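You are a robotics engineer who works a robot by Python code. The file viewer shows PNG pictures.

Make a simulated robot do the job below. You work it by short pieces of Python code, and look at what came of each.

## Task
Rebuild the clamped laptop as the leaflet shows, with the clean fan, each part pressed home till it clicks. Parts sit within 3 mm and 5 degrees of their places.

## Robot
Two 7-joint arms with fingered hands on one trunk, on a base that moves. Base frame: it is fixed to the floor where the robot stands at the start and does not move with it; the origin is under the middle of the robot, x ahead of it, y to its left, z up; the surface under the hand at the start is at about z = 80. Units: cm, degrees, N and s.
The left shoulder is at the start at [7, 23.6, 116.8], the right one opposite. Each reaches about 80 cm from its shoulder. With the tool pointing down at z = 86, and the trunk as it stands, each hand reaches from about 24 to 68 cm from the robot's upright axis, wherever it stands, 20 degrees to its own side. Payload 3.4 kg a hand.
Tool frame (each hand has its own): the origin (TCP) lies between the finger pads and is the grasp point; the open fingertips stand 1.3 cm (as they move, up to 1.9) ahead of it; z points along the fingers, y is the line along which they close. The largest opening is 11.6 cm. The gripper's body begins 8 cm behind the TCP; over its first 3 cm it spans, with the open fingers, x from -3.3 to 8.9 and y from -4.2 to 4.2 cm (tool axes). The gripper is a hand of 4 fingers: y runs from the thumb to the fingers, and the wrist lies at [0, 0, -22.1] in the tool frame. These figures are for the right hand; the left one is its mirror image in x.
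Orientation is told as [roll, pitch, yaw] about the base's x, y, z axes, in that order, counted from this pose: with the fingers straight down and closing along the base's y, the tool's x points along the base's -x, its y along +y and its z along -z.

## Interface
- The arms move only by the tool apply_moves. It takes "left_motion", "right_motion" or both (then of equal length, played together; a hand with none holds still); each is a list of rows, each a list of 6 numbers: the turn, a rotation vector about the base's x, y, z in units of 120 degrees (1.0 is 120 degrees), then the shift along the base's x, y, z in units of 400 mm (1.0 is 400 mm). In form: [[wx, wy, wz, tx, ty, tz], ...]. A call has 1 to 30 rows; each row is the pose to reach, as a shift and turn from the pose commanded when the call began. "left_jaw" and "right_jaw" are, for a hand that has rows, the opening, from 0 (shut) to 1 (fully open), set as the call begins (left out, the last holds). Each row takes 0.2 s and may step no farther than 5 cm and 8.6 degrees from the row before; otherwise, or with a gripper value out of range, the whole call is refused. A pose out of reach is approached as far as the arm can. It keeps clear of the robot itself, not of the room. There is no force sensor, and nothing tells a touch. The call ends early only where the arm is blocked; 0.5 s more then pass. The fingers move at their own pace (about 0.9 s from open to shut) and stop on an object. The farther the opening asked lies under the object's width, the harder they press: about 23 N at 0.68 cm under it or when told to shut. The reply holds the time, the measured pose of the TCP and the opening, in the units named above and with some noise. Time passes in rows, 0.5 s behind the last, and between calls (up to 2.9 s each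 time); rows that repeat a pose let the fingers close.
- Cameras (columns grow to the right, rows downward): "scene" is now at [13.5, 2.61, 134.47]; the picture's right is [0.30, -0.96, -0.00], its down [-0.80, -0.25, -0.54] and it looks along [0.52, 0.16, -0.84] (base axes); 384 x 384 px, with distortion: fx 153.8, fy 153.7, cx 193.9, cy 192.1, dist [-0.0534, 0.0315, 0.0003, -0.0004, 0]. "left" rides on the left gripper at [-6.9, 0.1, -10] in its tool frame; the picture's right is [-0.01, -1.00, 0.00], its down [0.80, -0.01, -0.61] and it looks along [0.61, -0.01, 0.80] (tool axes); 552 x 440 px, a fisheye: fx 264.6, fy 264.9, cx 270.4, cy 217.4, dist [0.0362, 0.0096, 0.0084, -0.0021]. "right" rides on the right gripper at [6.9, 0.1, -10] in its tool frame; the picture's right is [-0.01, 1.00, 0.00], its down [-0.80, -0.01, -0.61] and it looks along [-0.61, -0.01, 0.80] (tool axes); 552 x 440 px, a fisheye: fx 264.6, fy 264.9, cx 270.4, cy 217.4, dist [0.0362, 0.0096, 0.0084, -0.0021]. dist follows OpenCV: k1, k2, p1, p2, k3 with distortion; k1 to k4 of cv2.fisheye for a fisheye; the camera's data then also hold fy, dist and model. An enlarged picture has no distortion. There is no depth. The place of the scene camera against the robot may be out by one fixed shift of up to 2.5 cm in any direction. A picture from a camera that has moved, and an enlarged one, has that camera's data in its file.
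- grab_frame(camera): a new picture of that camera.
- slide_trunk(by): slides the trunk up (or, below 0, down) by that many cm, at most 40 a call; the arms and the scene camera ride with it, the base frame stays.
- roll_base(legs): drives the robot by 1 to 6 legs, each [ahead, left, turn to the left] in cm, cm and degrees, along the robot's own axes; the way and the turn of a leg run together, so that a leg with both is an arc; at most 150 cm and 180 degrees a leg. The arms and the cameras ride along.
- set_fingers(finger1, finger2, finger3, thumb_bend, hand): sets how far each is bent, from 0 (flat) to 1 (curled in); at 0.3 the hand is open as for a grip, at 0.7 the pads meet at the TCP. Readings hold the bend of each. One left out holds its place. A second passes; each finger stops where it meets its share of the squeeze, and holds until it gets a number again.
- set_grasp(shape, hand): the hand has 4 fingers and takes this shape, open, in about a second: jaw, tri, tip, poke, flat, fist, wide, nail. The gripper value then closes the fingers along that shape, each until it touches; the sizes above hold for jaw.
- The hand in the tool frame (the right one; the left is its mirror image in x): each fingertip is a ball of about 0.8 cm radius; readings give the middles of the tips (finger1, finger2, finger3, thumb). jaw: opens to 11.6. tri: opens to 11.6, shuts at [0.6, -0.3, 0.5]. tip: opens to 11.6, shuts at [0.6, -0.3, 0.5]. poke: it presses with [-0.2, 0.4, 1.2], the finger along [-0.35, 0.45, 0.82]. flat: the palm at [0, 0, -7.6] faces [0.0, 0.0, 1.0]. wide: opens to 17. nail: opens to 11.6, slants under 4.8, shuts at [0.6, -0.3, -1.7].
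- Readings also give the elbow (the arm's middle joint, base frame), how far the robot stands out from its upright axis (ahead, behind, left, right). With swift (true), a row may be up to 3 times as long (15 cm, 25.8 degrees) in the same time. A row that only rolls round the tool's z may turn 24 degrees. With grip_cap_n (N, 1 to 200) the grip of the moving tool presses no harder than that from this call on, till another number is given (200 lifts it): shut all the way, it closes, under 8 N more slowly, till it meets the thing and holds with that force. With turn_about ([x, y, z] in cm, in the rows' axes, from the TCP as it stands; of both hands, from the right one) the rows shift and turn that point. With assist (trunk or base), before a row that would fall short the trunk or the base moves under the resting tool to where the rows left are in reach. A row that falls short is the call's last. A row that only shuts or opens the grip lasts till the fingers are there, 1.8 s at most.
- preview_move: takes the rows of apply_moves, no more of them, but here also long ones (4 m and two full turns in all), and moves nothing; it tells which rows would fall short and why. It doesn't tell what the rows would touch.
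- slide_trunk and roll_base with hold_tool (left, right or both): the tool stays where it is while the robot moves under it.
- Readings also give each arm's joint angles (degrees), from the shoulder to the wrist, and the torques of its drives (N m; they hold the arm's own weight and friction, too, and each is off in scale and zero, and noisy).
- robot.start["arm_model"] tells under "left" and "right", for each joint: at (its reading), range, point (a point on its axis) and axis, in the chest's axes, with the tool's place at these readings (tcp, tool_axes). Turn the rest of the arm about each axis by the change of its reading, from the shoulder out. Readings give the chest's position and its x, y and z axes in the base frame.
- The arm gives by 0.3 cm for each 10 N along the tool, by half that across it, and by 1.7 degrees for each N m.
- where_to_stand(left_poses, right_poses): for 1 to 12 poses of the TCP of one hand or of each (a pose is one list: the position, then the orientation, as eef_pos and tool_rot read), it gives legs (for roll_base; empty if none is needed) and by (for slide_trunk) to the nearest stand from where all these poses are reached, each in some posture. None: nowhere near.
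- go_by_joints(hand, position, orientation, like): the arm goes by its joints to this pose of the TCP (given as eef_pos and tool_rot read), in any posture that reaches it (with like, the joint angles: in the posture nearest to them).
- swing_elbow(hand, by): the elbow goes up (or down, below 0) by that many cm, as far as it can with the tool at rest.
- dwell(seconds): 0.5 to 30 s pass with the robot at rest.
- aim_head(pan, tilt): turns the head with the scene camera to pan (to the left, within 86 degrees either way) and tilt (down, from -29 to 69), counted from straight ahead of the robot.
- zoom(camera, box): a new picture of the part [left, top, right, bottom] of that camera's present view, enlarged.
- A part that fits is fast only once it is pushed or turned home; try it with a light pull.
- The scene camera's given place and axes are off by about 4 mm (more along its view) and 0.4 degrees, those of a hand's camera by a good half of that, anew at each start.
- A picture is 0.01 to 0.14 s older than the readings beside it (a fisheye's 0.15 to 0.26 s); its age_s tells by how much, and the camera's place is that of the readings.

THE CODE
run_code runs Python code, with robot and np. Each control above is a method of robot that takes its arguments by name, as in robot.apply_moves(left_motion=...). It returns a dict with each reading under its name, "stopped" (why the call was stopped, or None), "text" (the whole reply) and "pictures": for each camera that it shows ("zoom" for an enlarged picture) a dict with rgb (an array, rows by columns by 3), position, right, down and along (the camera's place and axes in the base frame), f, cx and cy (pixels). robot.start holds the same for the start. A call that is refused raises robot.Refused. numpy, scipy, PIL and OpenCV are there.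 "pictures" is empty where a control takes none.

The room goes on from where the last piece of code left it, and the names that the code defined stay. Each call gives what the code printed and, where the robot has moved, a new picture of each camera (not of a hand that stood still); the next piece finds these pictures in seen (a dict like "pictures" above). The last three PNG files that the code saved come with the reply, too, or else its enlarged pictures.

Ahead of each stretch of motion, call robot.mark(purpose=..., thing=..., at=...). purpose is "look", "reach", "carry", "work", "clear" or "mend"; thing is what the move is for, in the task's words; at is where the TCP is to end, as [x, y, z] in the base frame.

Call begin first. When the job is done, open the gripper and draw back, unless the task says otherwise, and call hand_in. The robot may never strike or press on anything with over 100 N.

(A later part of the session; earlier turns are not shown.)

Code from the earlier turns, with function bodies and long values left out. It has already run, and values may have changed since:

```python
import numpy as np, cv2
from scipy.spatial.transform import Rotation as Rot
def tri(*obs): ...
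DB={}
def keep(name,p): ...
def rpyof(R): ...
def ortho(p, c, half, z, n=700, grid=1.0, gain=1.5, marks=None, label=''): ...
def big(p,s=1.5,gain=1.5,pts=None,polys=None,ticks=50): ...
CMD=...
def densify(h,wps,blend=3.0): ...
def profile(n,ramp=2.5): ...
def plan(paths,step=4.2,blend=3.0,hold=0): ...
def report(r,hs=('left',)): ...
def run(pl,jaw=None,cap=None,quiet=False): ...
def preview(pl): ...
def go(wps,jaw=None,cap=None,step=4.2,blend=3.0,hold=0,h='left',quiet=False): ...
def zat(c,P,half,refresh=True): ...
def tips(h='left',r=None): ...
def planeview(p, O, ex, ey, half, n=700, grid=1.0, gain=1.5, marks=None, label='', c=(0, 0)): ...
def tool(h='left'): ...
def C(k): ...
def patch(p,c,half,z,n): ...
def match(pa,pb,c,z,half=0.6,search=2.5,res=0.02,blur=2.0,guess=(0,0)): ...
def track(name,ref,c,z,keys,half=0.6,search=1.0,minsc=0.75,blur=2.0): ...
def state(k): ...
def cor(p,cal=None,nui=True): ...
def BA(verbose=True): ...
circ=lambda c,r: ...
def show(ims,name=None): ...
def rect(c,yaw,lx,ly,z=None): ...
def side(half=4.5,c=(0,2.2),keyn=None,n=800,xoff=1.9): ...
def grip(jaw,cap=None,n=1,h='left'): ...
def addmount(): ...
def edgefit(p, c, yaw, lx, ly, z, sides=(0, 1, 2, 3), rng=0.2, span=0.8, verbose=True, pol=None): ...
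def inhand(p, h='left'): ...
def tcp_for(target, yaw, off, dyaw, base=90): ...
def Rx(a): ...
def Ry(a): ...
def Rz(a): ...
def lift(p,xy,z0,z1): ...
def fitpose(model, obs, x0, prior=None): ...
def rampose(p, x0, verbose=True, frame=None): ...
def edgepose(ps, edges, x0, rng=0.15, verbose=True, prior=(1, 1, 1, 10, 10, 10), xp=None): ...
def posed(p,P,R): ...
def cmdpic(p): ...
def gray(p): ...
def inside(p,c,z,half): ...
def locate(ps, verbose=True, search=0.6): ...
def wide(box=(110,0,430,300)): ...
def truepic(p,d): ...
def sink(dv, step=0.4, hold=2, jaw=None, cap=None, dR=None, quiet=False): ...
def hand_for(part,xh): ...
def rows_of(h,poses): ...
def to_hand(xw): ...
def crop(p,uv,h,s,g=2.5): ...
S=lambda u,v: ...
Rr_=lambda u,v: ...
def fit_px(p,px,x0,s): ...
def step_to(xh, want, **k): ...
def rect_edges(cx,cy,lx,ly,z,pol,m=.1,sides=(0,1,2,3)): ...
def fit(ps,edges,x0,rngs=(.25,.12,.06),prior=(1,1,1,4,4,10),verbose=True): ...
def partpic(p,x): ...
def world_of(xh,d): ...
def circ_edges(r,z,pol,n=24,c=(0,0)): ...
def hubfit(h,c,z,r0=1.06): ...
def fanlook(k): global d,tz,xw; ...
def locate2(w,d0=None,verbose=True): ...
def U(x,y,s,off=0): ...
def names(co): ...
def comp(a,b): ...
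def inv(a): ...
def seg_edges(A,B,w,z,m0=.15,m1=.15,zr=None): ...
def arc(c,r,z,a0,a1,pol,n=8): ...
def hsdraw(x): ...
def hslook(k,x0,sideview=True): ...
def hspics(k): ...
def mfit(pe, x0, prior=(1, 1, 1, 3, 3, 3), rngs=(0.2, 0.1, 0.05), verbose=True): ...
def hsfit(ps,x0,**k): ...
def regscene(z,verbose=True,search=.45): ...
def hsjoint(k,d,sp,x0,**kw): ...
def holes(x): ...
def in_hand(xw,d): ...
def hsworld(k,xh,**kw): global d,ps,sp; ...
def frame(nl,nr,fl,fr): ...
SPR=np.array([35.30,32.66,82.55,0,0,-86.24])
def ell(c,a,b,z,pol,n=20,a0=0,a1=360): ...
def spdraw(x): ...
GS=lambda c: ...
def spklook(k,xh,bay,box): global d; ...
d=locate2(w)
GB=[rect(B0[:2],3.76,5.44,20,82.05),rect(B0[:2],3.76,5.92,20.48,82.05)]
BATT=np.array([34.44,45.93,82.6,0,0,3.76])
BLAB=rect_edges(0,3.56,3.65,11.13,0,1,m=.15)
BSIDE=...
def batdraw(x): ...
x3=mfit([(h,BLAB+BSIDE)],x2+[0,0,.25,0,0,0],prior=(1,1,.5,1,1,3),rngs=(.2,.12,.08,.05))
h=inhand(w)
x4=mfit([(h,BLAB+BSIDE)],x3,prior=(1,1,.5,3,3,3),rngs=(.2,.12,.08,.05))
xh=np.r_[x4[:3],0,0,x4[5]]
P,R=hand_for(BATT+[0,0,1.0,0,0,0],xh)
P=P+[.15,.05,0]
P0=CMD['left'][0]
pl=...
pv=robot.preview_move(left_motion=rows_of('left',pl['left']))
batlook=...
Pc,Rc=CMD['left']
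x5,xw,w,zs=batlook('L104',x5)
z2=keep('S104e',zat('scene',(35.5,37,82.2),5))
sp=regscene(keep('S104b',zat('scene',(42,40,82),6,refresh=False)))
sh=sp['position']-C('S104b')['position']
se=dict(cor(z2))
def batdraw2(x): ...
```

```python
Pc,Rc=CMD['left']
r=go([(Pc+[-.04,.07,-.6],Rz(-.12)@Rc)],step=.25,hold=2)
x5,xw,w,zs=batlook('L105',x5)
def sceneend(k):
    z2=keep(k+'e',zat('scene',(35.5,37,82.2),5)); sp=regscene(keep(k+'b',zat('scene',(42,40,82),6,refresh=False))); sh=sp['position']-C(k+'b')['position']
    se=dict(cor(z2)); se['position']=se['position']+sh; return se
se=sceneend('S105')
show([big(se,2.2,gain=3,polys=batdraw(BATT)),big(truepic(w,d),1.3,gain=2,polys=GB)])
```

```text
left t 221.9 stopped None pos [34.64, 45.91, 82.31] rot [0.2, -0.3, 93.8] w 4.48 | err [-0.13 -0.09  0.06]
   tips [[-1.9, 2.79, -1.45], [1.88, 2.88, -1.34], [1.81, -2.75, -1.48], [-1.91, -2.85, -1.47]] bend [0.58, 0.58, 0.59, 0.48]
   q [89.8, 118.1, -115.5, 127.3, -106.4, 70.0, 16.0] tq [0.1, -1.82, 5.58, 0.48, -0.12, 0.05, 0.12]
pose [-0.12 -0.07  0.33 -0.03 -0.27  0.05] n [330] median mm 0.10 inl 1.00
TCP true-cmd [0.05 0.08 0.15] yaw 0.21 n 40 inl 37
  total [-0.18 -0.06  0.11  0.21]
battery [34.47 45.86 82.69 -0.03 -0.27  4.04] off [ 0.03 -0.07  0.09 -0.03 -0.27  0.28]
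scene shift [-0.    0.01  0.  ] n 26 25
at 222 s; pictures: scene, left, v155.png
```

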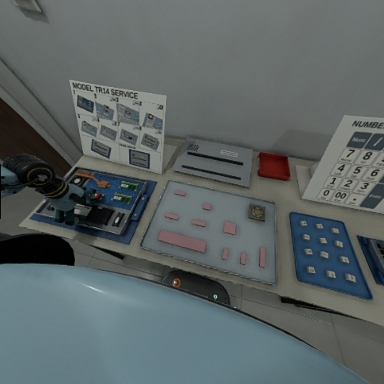

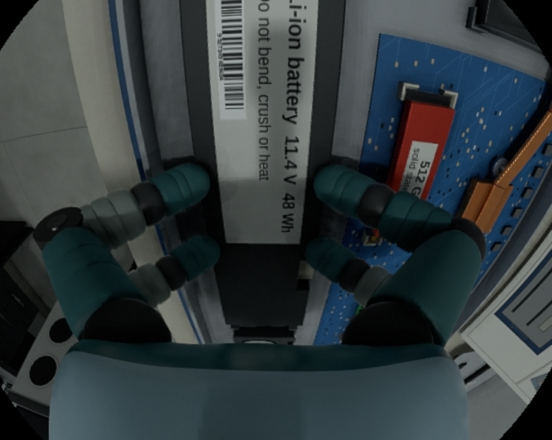

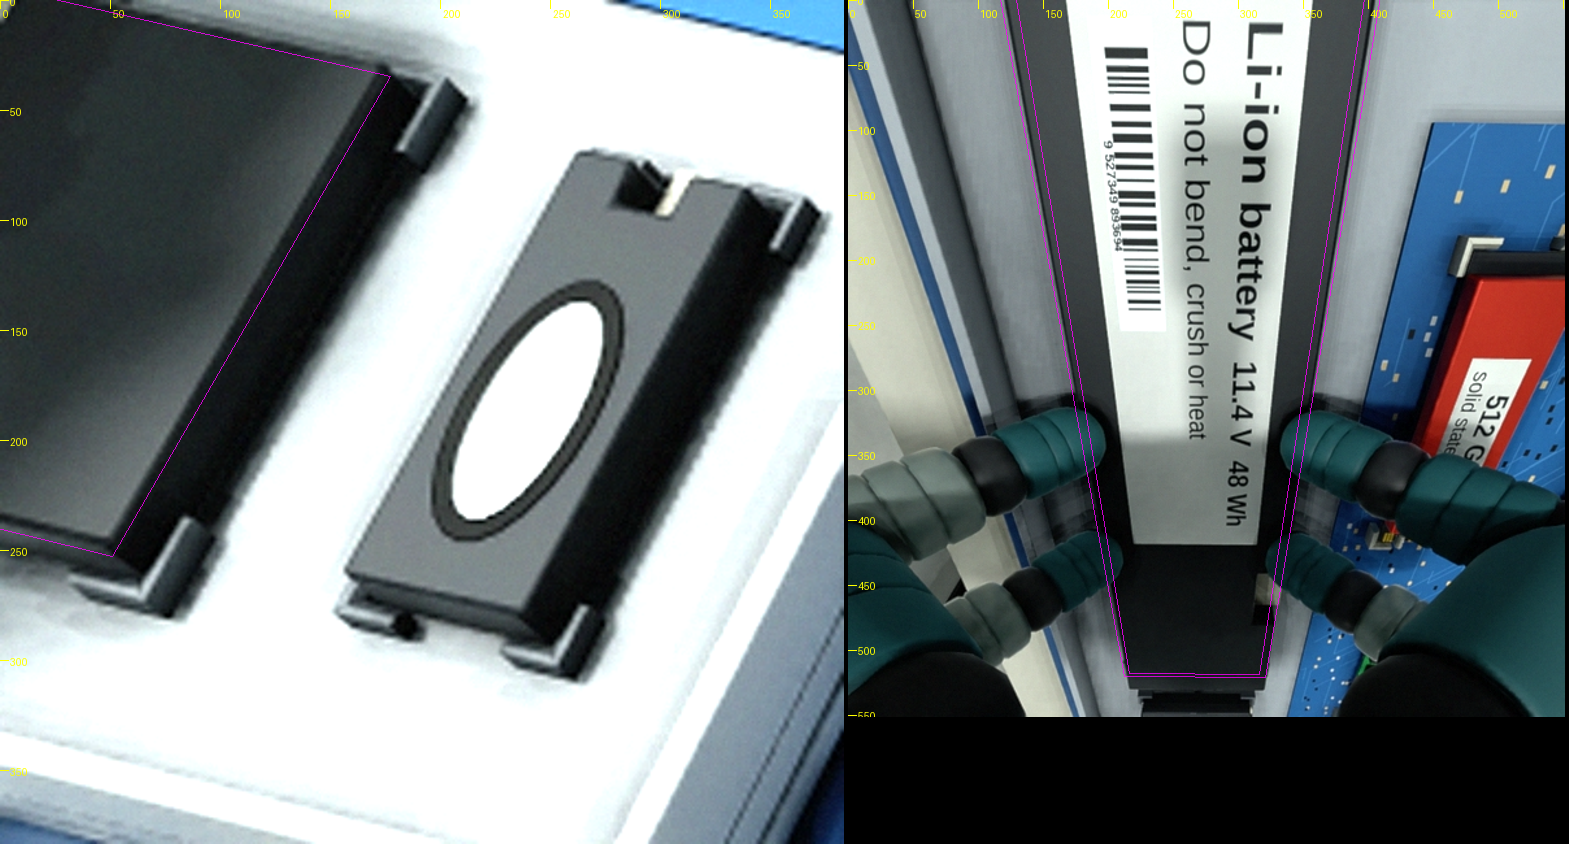

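```python
se0=se
P=CMD['left'][0]+[0,0,-1.0]
robot.mark(purpose='work',thing='battery (press home)',at=[float(v) for v in P])
r=go([(P,None)],step=.3,hold=2)
x6,xw,w,zs=batlook('L106',x5+[0,0,.08,0,0,0])
se=sceneend('S106')
show([big(se,2.2,gain=3,polys=batdraw(BATT)),big(truepic(w,d),1.3,gain=2,polys=GB)])
```

```text
left t 223.8 stopped None pos [34.63, 45.9, 82.29] rot [0.0, -0.4, 93.8] w 4.48 | err [-0.14 -0.1   1.04]
   tips [[-1.9, 2.79, -1.45], [1.88, 2.88, -1.34], [1.81, -2.75, -1.48], [-1.91, -2.85, -1.47]] bend [0.58, 0.59, 0.59, 0.48]
   q [89.5, 117.6, -115.6, 126.8, -106.4, 69.4, 16.0] tq [-2.01, -2.66, -3.27, 0.08, 0.65, -0.5, 0.15]
pose [-0.11 -0.05  0.37 -0.34 -0.46  0.07] n [371] median mm 0.10 inl 1.00
TCP true-cmd [0.11 0.17 0.02] yaw -0.24 n 44 inl 33
  total [-0.12  0.02  0.96 -0.24]
battery [34.54 45.96 82.58 -0.34 -0.46  3.62] off [ 0.1   0.03 -0.02 -0.34 -0.46 -0.14]
scene shift [-0.    0.01  0.  ] n 25 24
at 224 s; pictures: scene, v156.png
```

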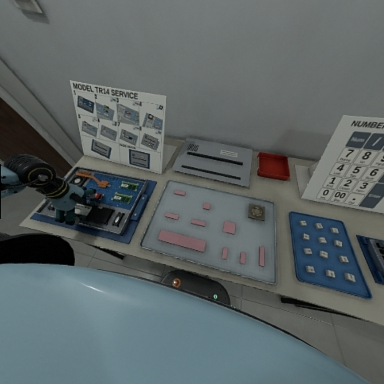

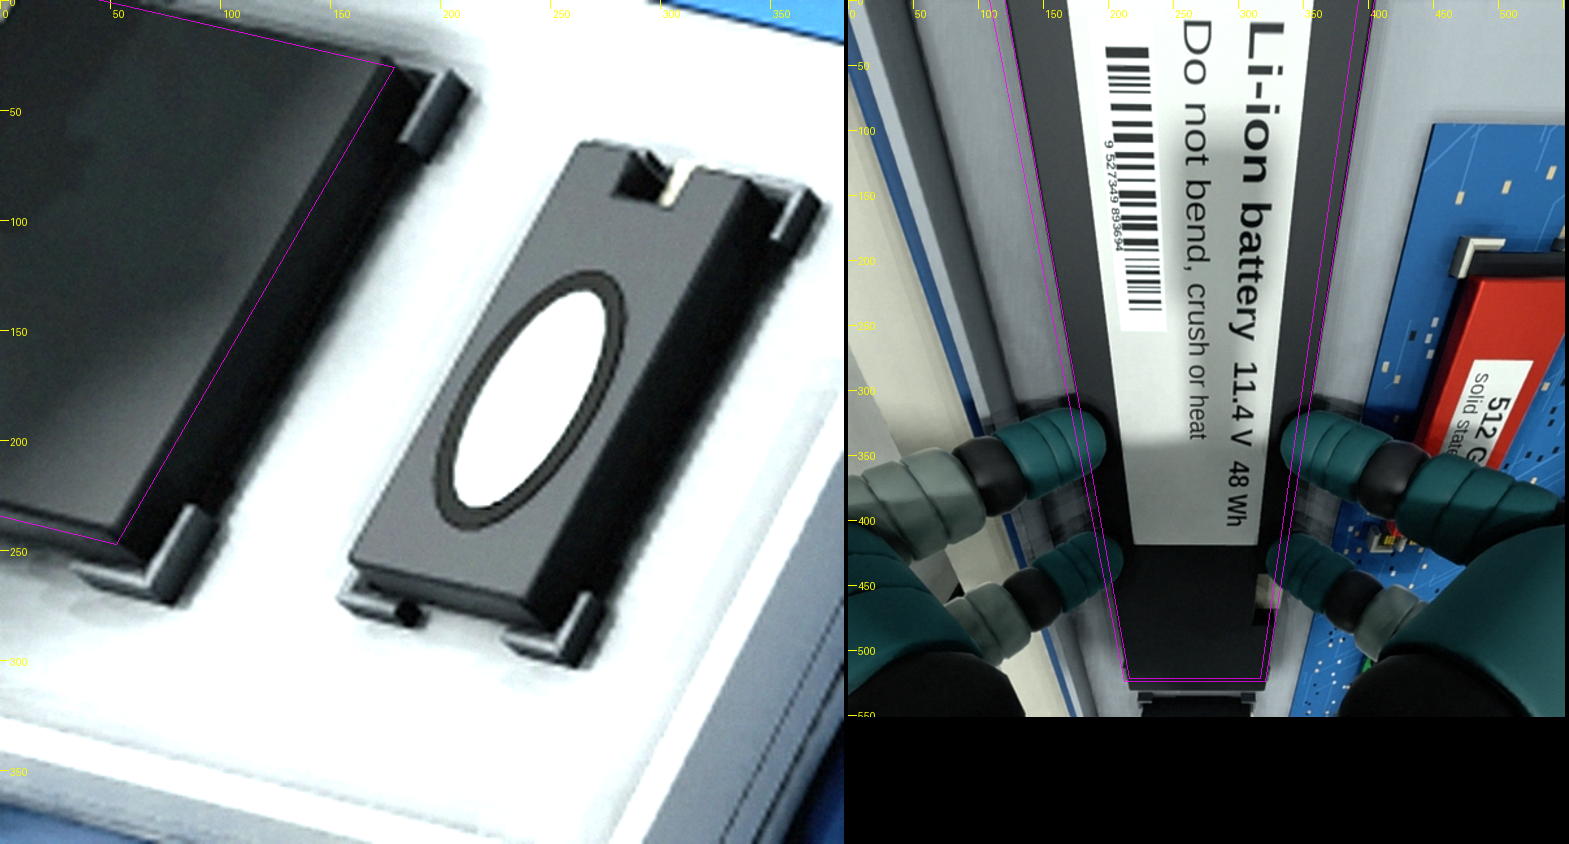

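```python
def zfit(p,edges,x,verbose=True):
    return mfit([(p,edges)],np.array(x,float),prior=(.002,.002,1,.01,.01,.01),rngs=(.25,.12,.06),verbose=verbose)
BEND=[((-2.5,-10,-.02),(2.5,-10,-.02),1),((2.72,-9.8,-.02),(2.72,-7.5,-.02),-1)]
for p in (se0,se):
    zfit(p,BEND[:1],BATT+[0,0,.2,0,0,0]); zfit(p,ell((0,-.335),.525,1.21,0,1),SPR)
    show([ortho(p,(35.2,35),3.6,82.6,n=700,grid=.5,gain=3,marks=[rect(BATT[:2],3.76,5.44,20),rect(SPR[:2],3.76,4.76,1.96)]),ortho(p,(35.2,35),3.6,82.0,n=700,grid=.5,gain=3,marks=GB+GS(SPR))])
zl=keep('L106k',zat('left',(37.1,41.6,82.2),2.5)); zr=keep('R106',zat('right',(34.5,42,82.5),8))
show([big(zl,1.3,gain=3),big(zr,1.5,gain=2.5)])
```

```text
pose [34.44 45.93 82.85 -0.   -0.    3.76] n [50] median mm 0.13 inl 1.00
pose [ 35.3   32.66  82.67  -0.    -0.   -86.24] n [48] median mm 0.10 inl 0.96
pose [34.44 45.93 82.84 -0.   -0.    3.76] n [50] median mm 0.13 inl 1.00
pose [ 35.3   32.66  82.67  -0.    -0.   -86.24] n [48] median mm 0.11 inl 1.00
at 224 s; pictures: v157.png, v158.png, v159.png
```

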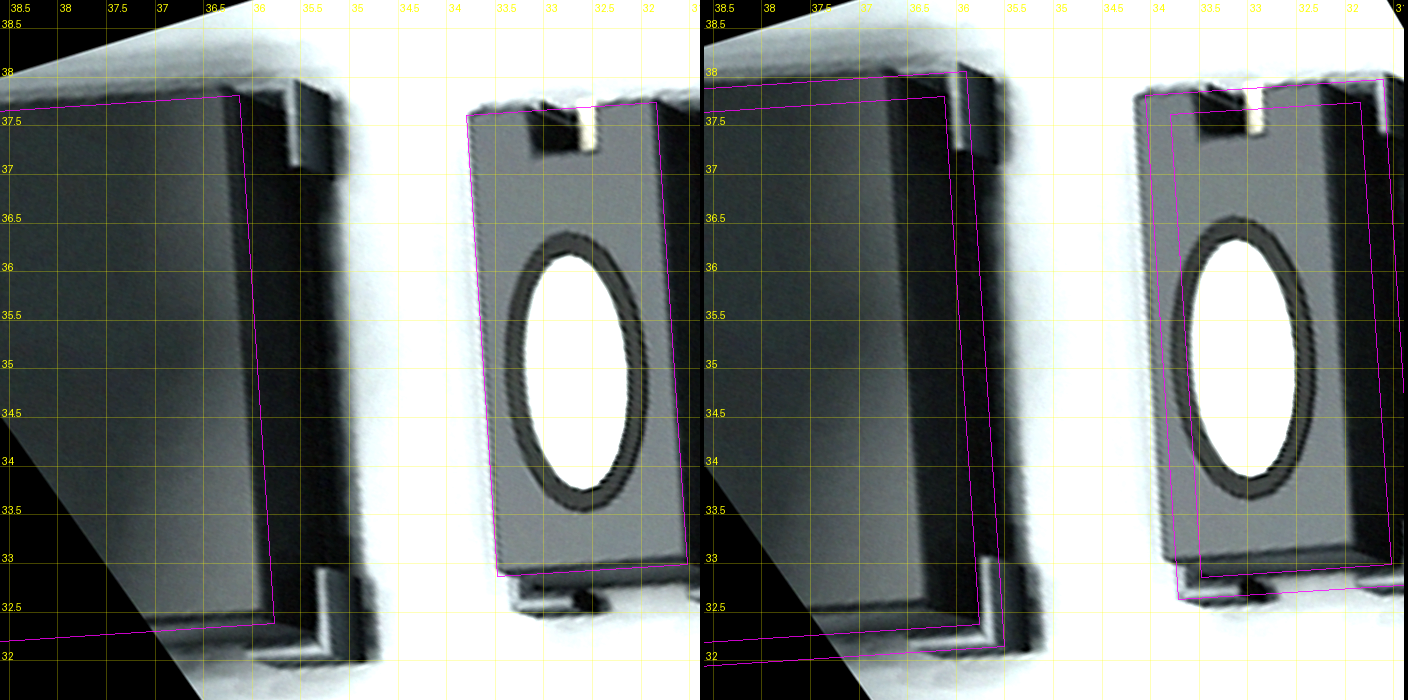

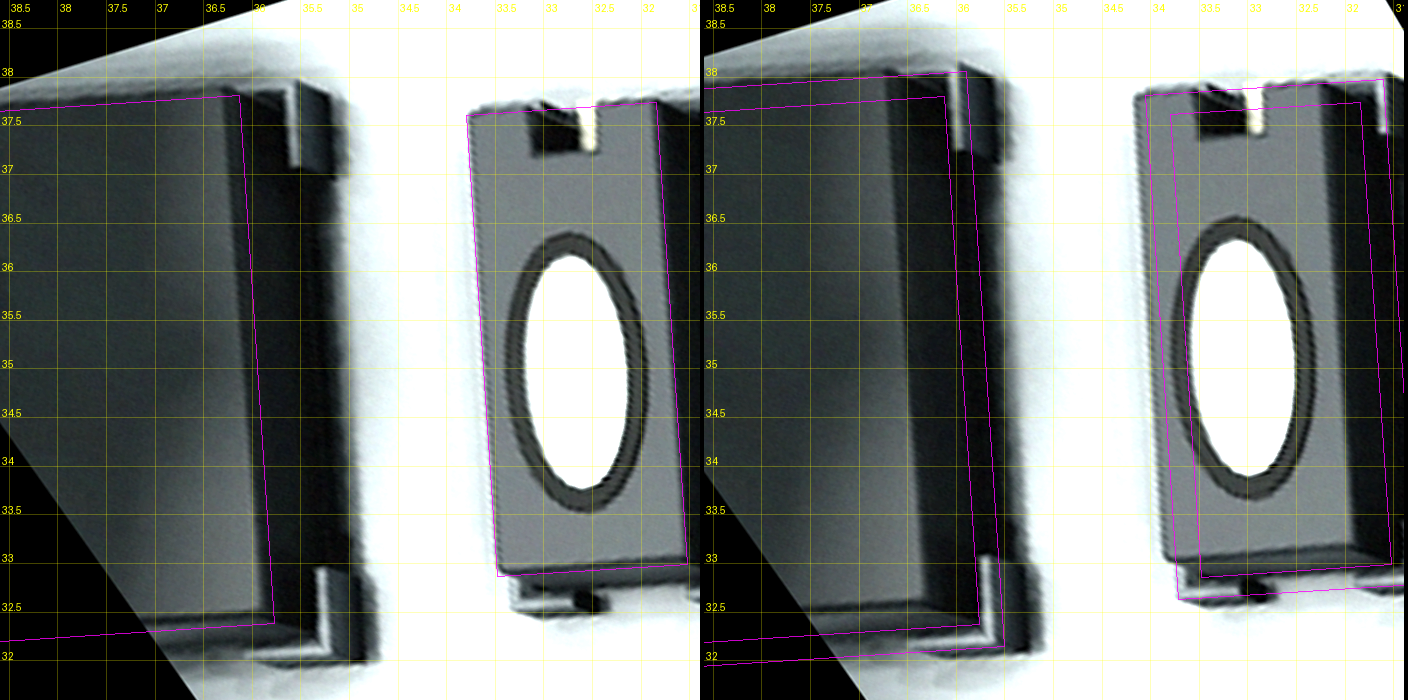

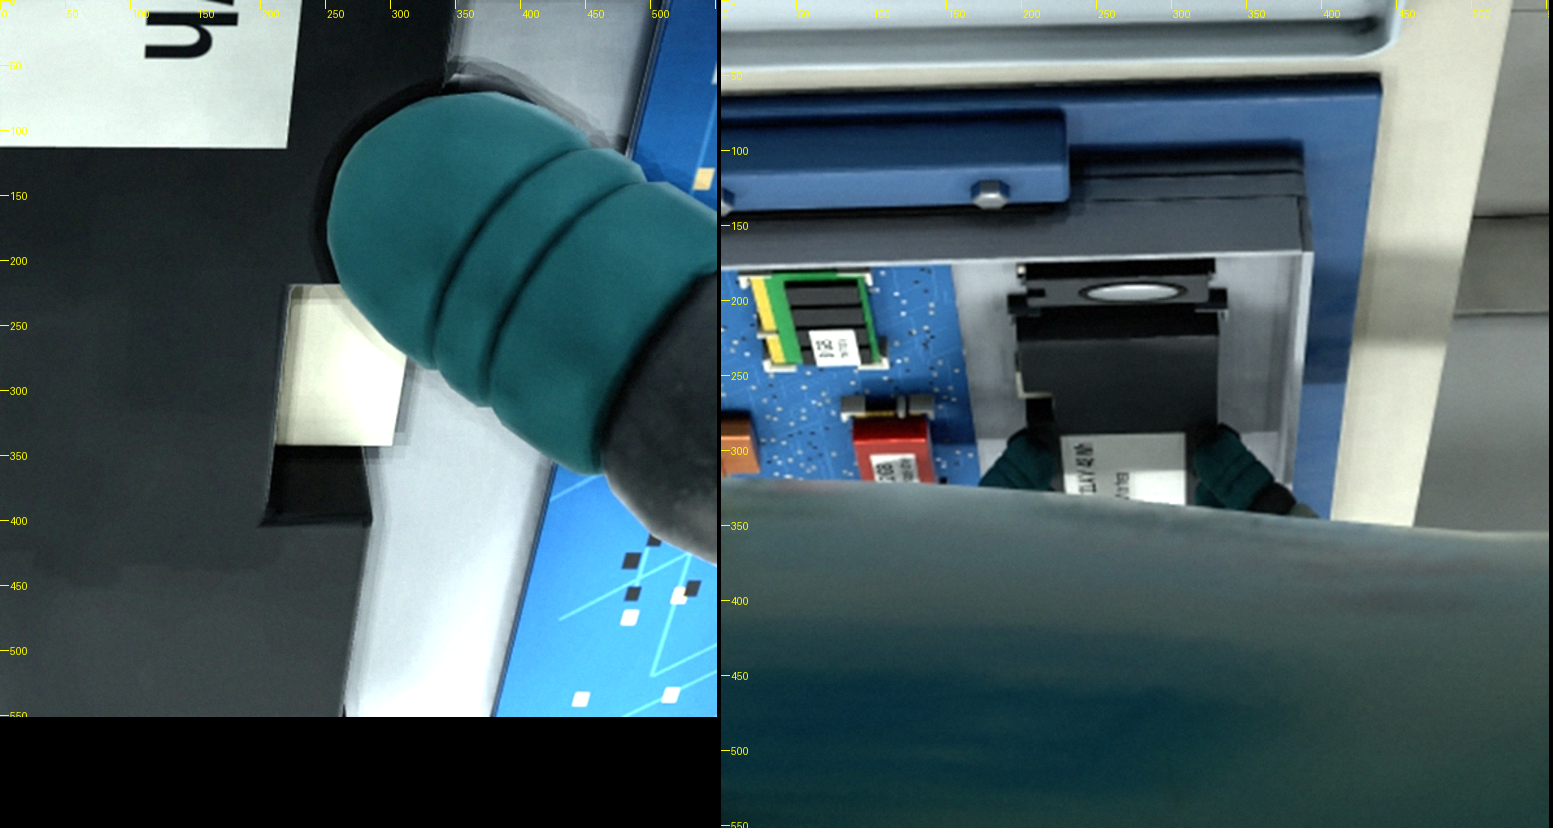

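```python
P=CMD['left'][0]+[0,0,-.42]
r=go([(P,None)],step=.22,hold=2)
x7,xw,w,zs=batlook('L107',x6)
se=sceneend('S107')
zfit(se,BEND[:1],BATT+[0,0,.2,0,0,0]); zfit(se,ell((0,-.335),.525,1.21,0,1),SPR)
show([big(se,2.2,gain=3,polys=batdraw(BATT)),big(keep('L107k',zat('left',(37.1,41.6,82.2),2.5)),1.3,gain=3)])
```

```text
left t 224.6 stopped None pos [34.63, 45.9, 82.27] rot [-0.1, -0.4, 93.8] w 4.47 | err [-0.14 -0.1   1.44]
   tips [[-1.9, 2.79, -1.45], [1.88, 2.88, -1.34], [1.81, -2.75, -1.48], [-1.83, -2.75, -1.37]] bend [0.58, 0.59, 0.59, 0.48]
   q [89.4, 117.4, -115.7, 126.4, -106.3, 69.1, 15.8] tq [-3.66, -2.31, -6.68, 0.24, 0.84, -0.65, 0.08]
pose [-0.1  -0.06  0.38 -0.31 -0.1   0.06] n [372] median mm 0.10 inl 1.00
TCP true-cmd [0.11 0.17 0.04] yaw -0.26 n 44 inl 34
  total [-0.12  0.02  1.38 -0.26]
battery [34.54 45.96 82.59 -0.31 -0.1   3.59] off [ 0.1   0.03 -0.01 -0.31 -0.1  -0.17]
scene shift [-0.01  0.02  0.  ] n 25 24
pose [34.44 45.93 82.84 -0.   -0.    3.76] n [50] median mm 0.13 inl 1.00
pose [ 35.3   32.66  82.67  -0.    -0.   -86.24] n [48] median mm 0.10 inl 1.00
at 225 s; pictures: scene, v160.png
```

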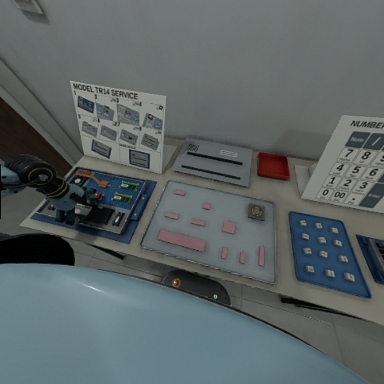

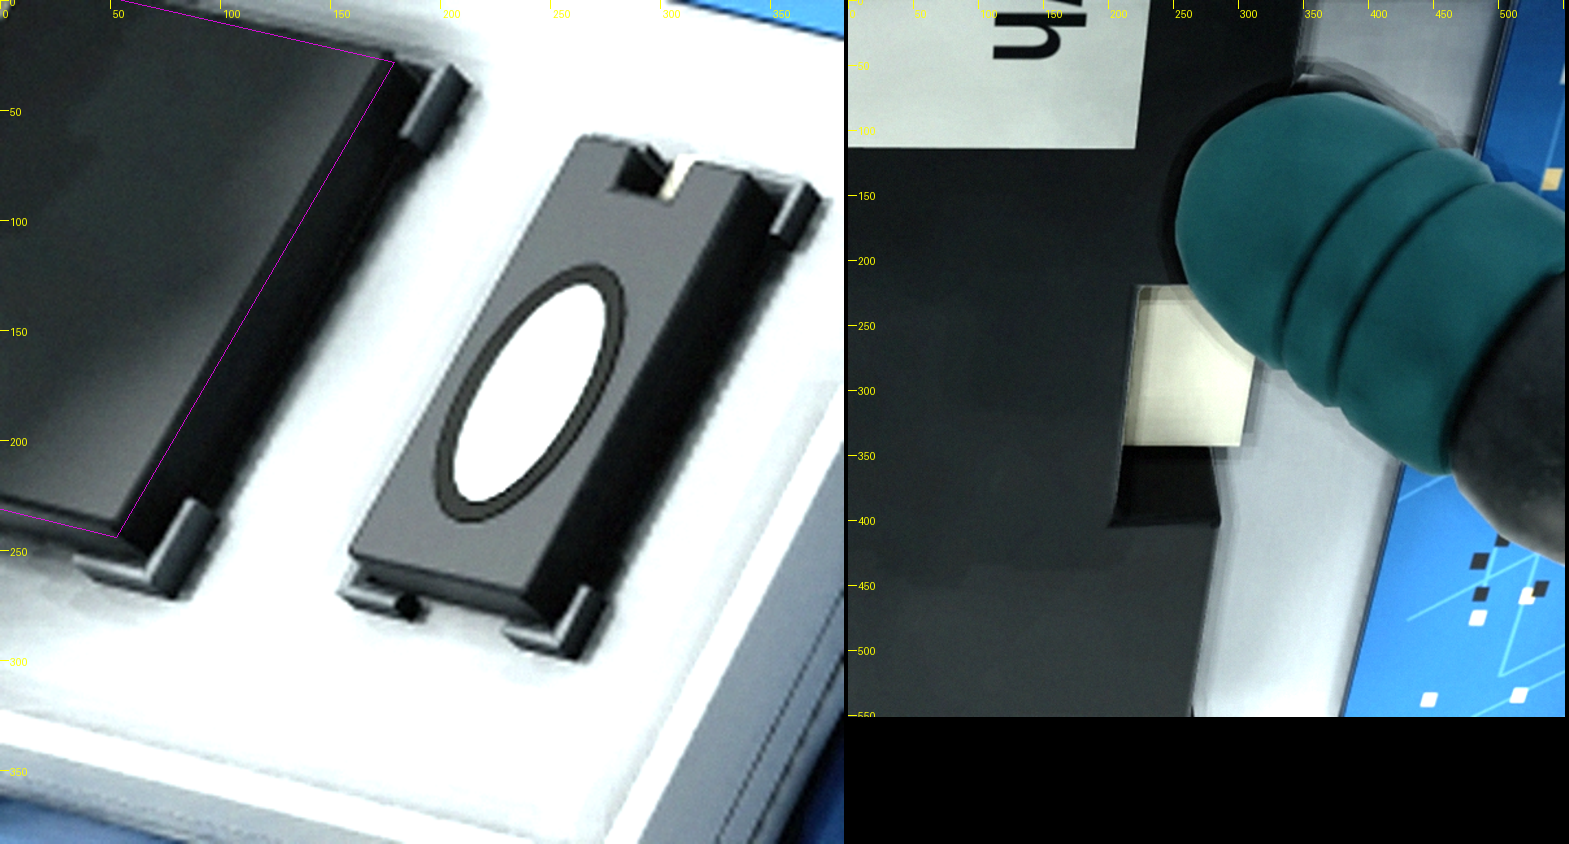

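```python
P=CMD['left'][0].copy(); P[2]=82.55
robot.mark(purpose='work',thing='battery (light pull to check the click)',at=[float(v) for v in P])
r=go([(P,None)],step=.45,hold=2)
x8,xw,w,zs=batlook('L108',x7)
se=sceneend('S108')
zfit(se,BEND[:1],BATT+[0,0,.3,0,0,0]); zfit(se,ell((0,-.335),.525,1.21,0,1),SPR)
show([big(se,2.2,gain=3,polys=batdraw(BATT)),big(keep('L108k',zat('left',(37.1,41.6,82.2),2.5)),1.3,gain=3)])
```

```text
left t 226.3 stopped None pos [34.64, 45.9, 82.31] rot [0.1, -0.2, 93.9] w 4.51 | err [-0.13 -0.1  -0.24]
   tips [[-1.9, 2.79, -1.45], [1.88, 2.88, -1.34], [1.81, -2.75, -1.48], [-1.83, -2.75, -1.37]] bend [0.58, 0.58, 0.59, 0.48]
   q [88.8, 118.1, -114.8, 127.5, -106.3, 69.5, 16.2] tq [1.15, -1.25, 8.36, 0.09, -0.23, 0.28, 0.08]
pose [-0.12 -0.05  0.35 -0.16 -0.13  0.04] n [371] median mm 0.10 inl 1.00
TCP true-cmd [0.08 0.13 0.03] yaw 0.03 n 44 inl 36
  total [-0.15 -0.02 -0.31  0.03]
battery [34.51 45.93 82.59 -0.16 -0.13  3.84] off [ 0.07 -0.   -0.01 -0.16 -0.13  0.08]
scene shift [0.   0.02 0.  ] n 26 25
pose [34.44 45.93 82.85  0.   -0.    3.76] n [50] median mm 0.13 inl 1.00
pose [ 35.3   32.66  82.67  -0.    -0.   -86.24] n [48] median mm 0.11 inl 1.00
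at 226 s; pictures: scene, right, v161.png
```

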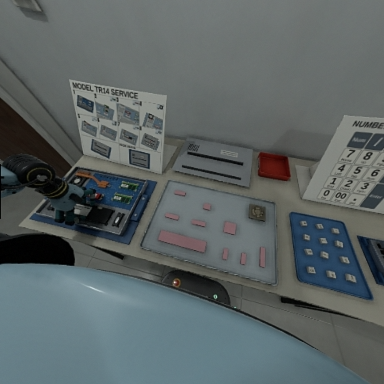

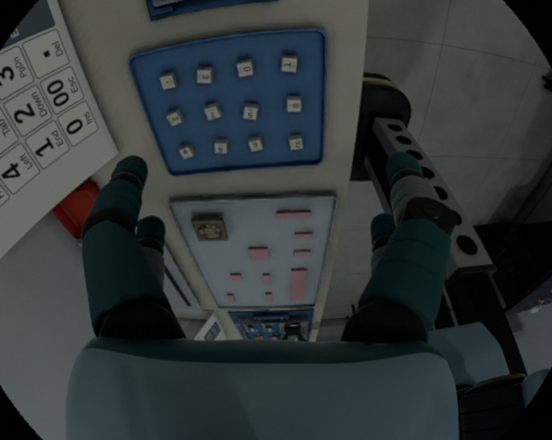

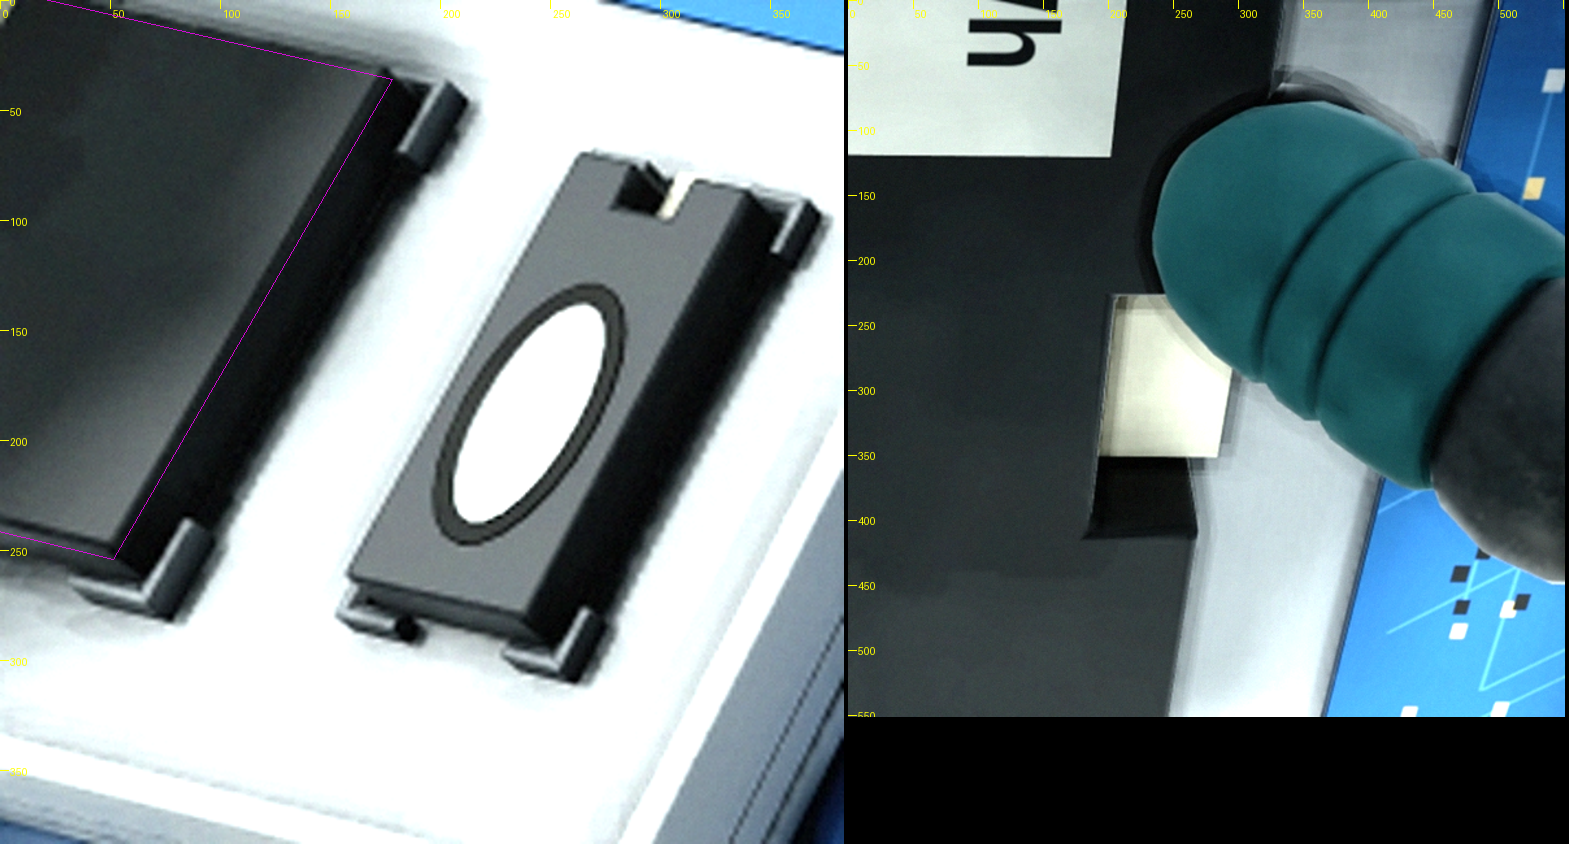

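```python
zs=keep('S108_cover',zat('scene',(71,7,81.5),23)); zs2=keep('S108_cov1',zat('scene',(68,-5,81.5),10,refresh=False)); zs3=keep('S108_cov2',zat('scene',(68,19,81.5),10,refresh=False))
zr=keep('R108_cover',zat('right',(70,3,81.5),16)); zr2=keep('R108_cov1',zat('right',(66,-9,81.5),8,refresh=False))
show([big(zs,2.2),big(zr,1.5)])
show([big(zs2,2.2),big(zs3,2.2)])
show([big(DB['R0_cover'],1.5),big(zr2,1.5)])
```

```text
at 226 s; pictures: v162.png, v163.png, v164.png
```

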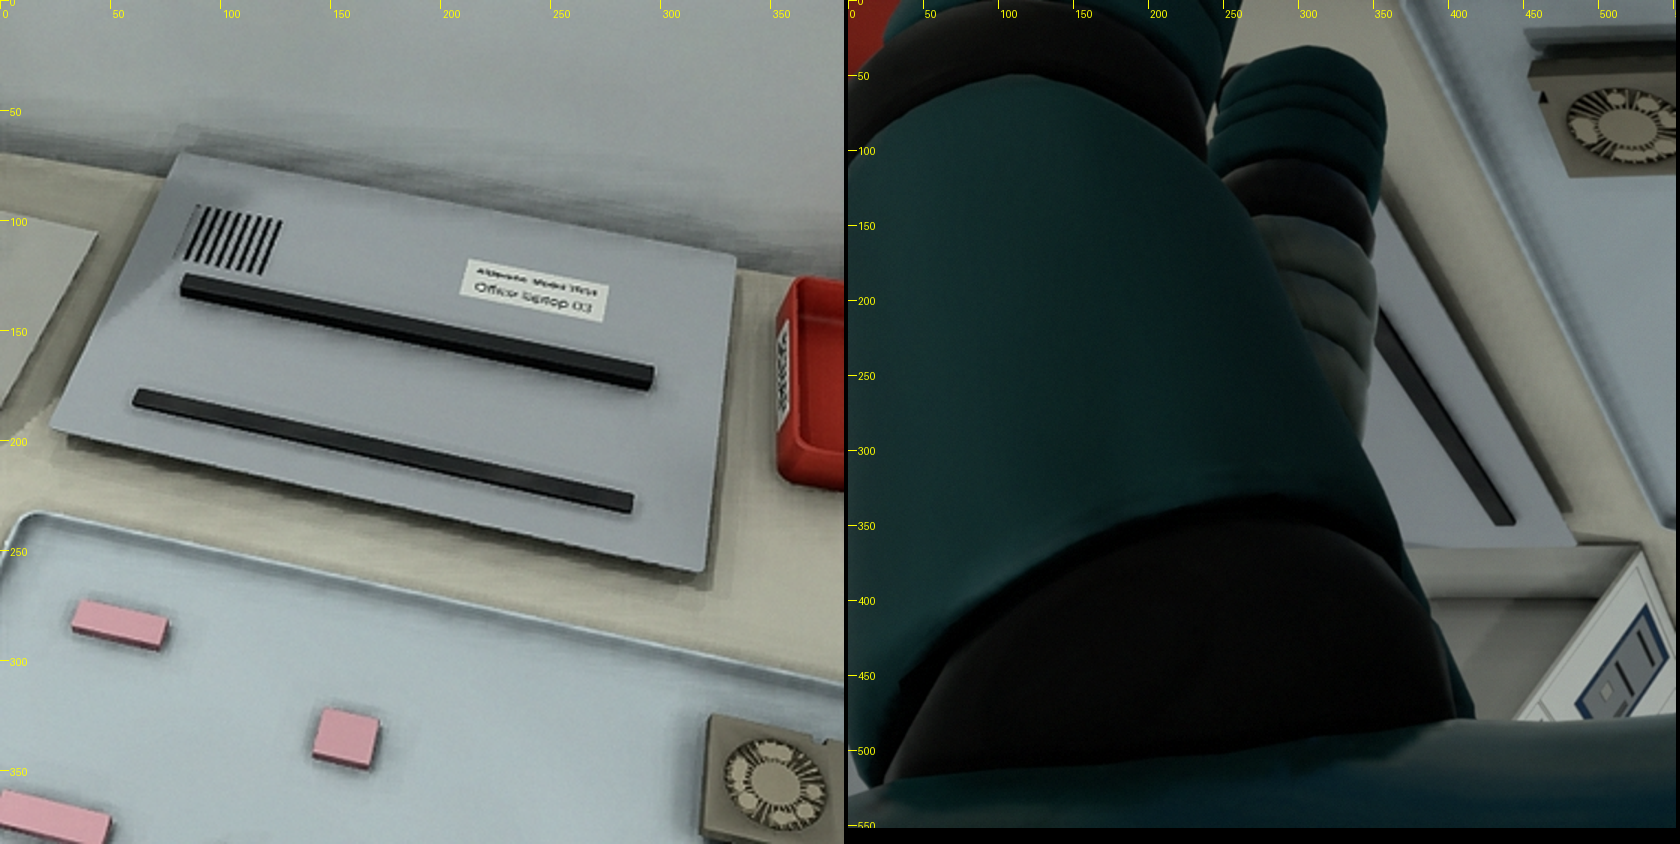

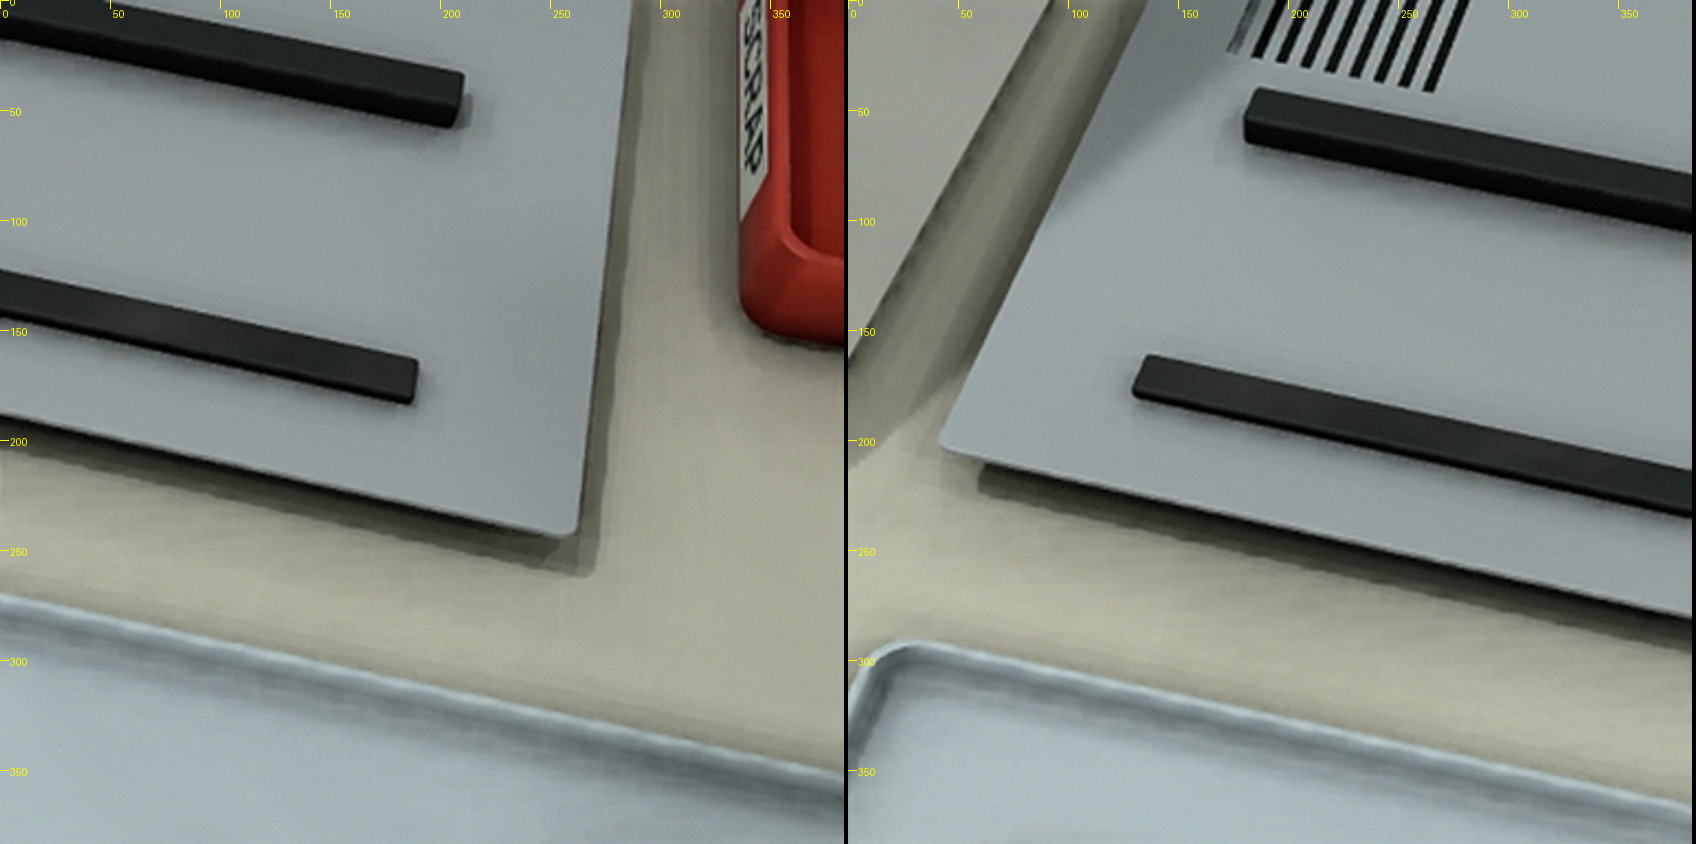

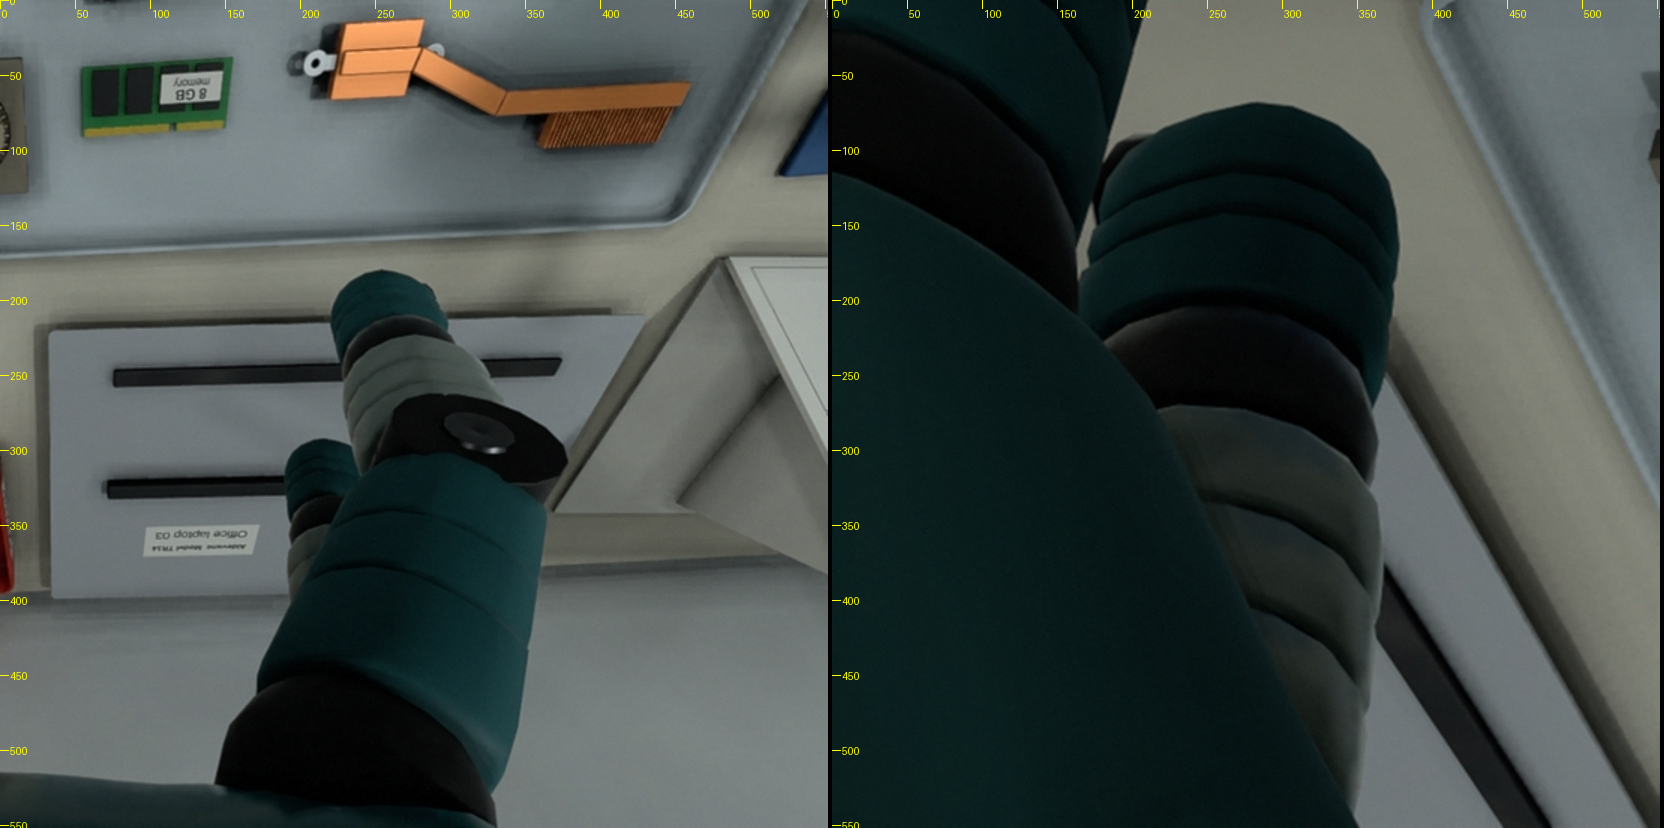

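```python
SC,RC=C('S108_cover'),C('R0_cover'); S1c=C('S1_cover')
print(S1c['position'],SC['position'])
for k,o in {'nr':[(SC,U(705,571,2.2)),(RC,U(48,331,1.5))],'fr':[(SC,U(737,256,2.2)),(RC,U(52,598,1.5))],'nl':[(SC,U(50,428,2.2)),(RC,U(646,314,1.5))],
 'strip far':[(SC,U(655,368,2.2)),(RC,U(107,498,1.5))],'strip near':[(SC,U(652,381,2.2)),(RC,U(107,487,1.5))],'s2':[(SC,U(635,497,2.2)),(RC,U(113,387,1.5))]}.items(): print(k,tri(*o))
zl=keep('L108_cover',zat('left',(70,10,81.5),18))
show([ortho(SC,(71.5,7),19,81.1,n=900,grid=2),ortho(RC,(71.5,7),19,81.1,n=900,grid=2)])
show([big(zl,1.3),big(DB['S1_cover'],2)])
print([k for k in DB if DB[k].get('cam')=='left' and inside(cor(DB[k]),(70,5),81.1,1)])
```

```text
[ 23.22   1.1  132.25] [ 23.08   1.09 132.41]
nr (array([ 63.44, -10.11,  81.71]), [0.066, 0.066])
fr (array([86.69, -9.57, 81.41]), [0.026, 0.026])
nl (array([62.71, 23.26, 81.65]), [0.027, 0.027])
strip far (array([75.64, -6.06, 82.16]), [0.001, 0.001])
strip near (array([74.93, -6.07, 81.88]), [0.017, 0.017])
s2 (array([67.12, -6.24, 81.68]), [0.059, 0.059])
['L2_full', 'L7_full', 'L77', 'L108_cover']
at 226 s; pictures: v165.png, v166.png
```

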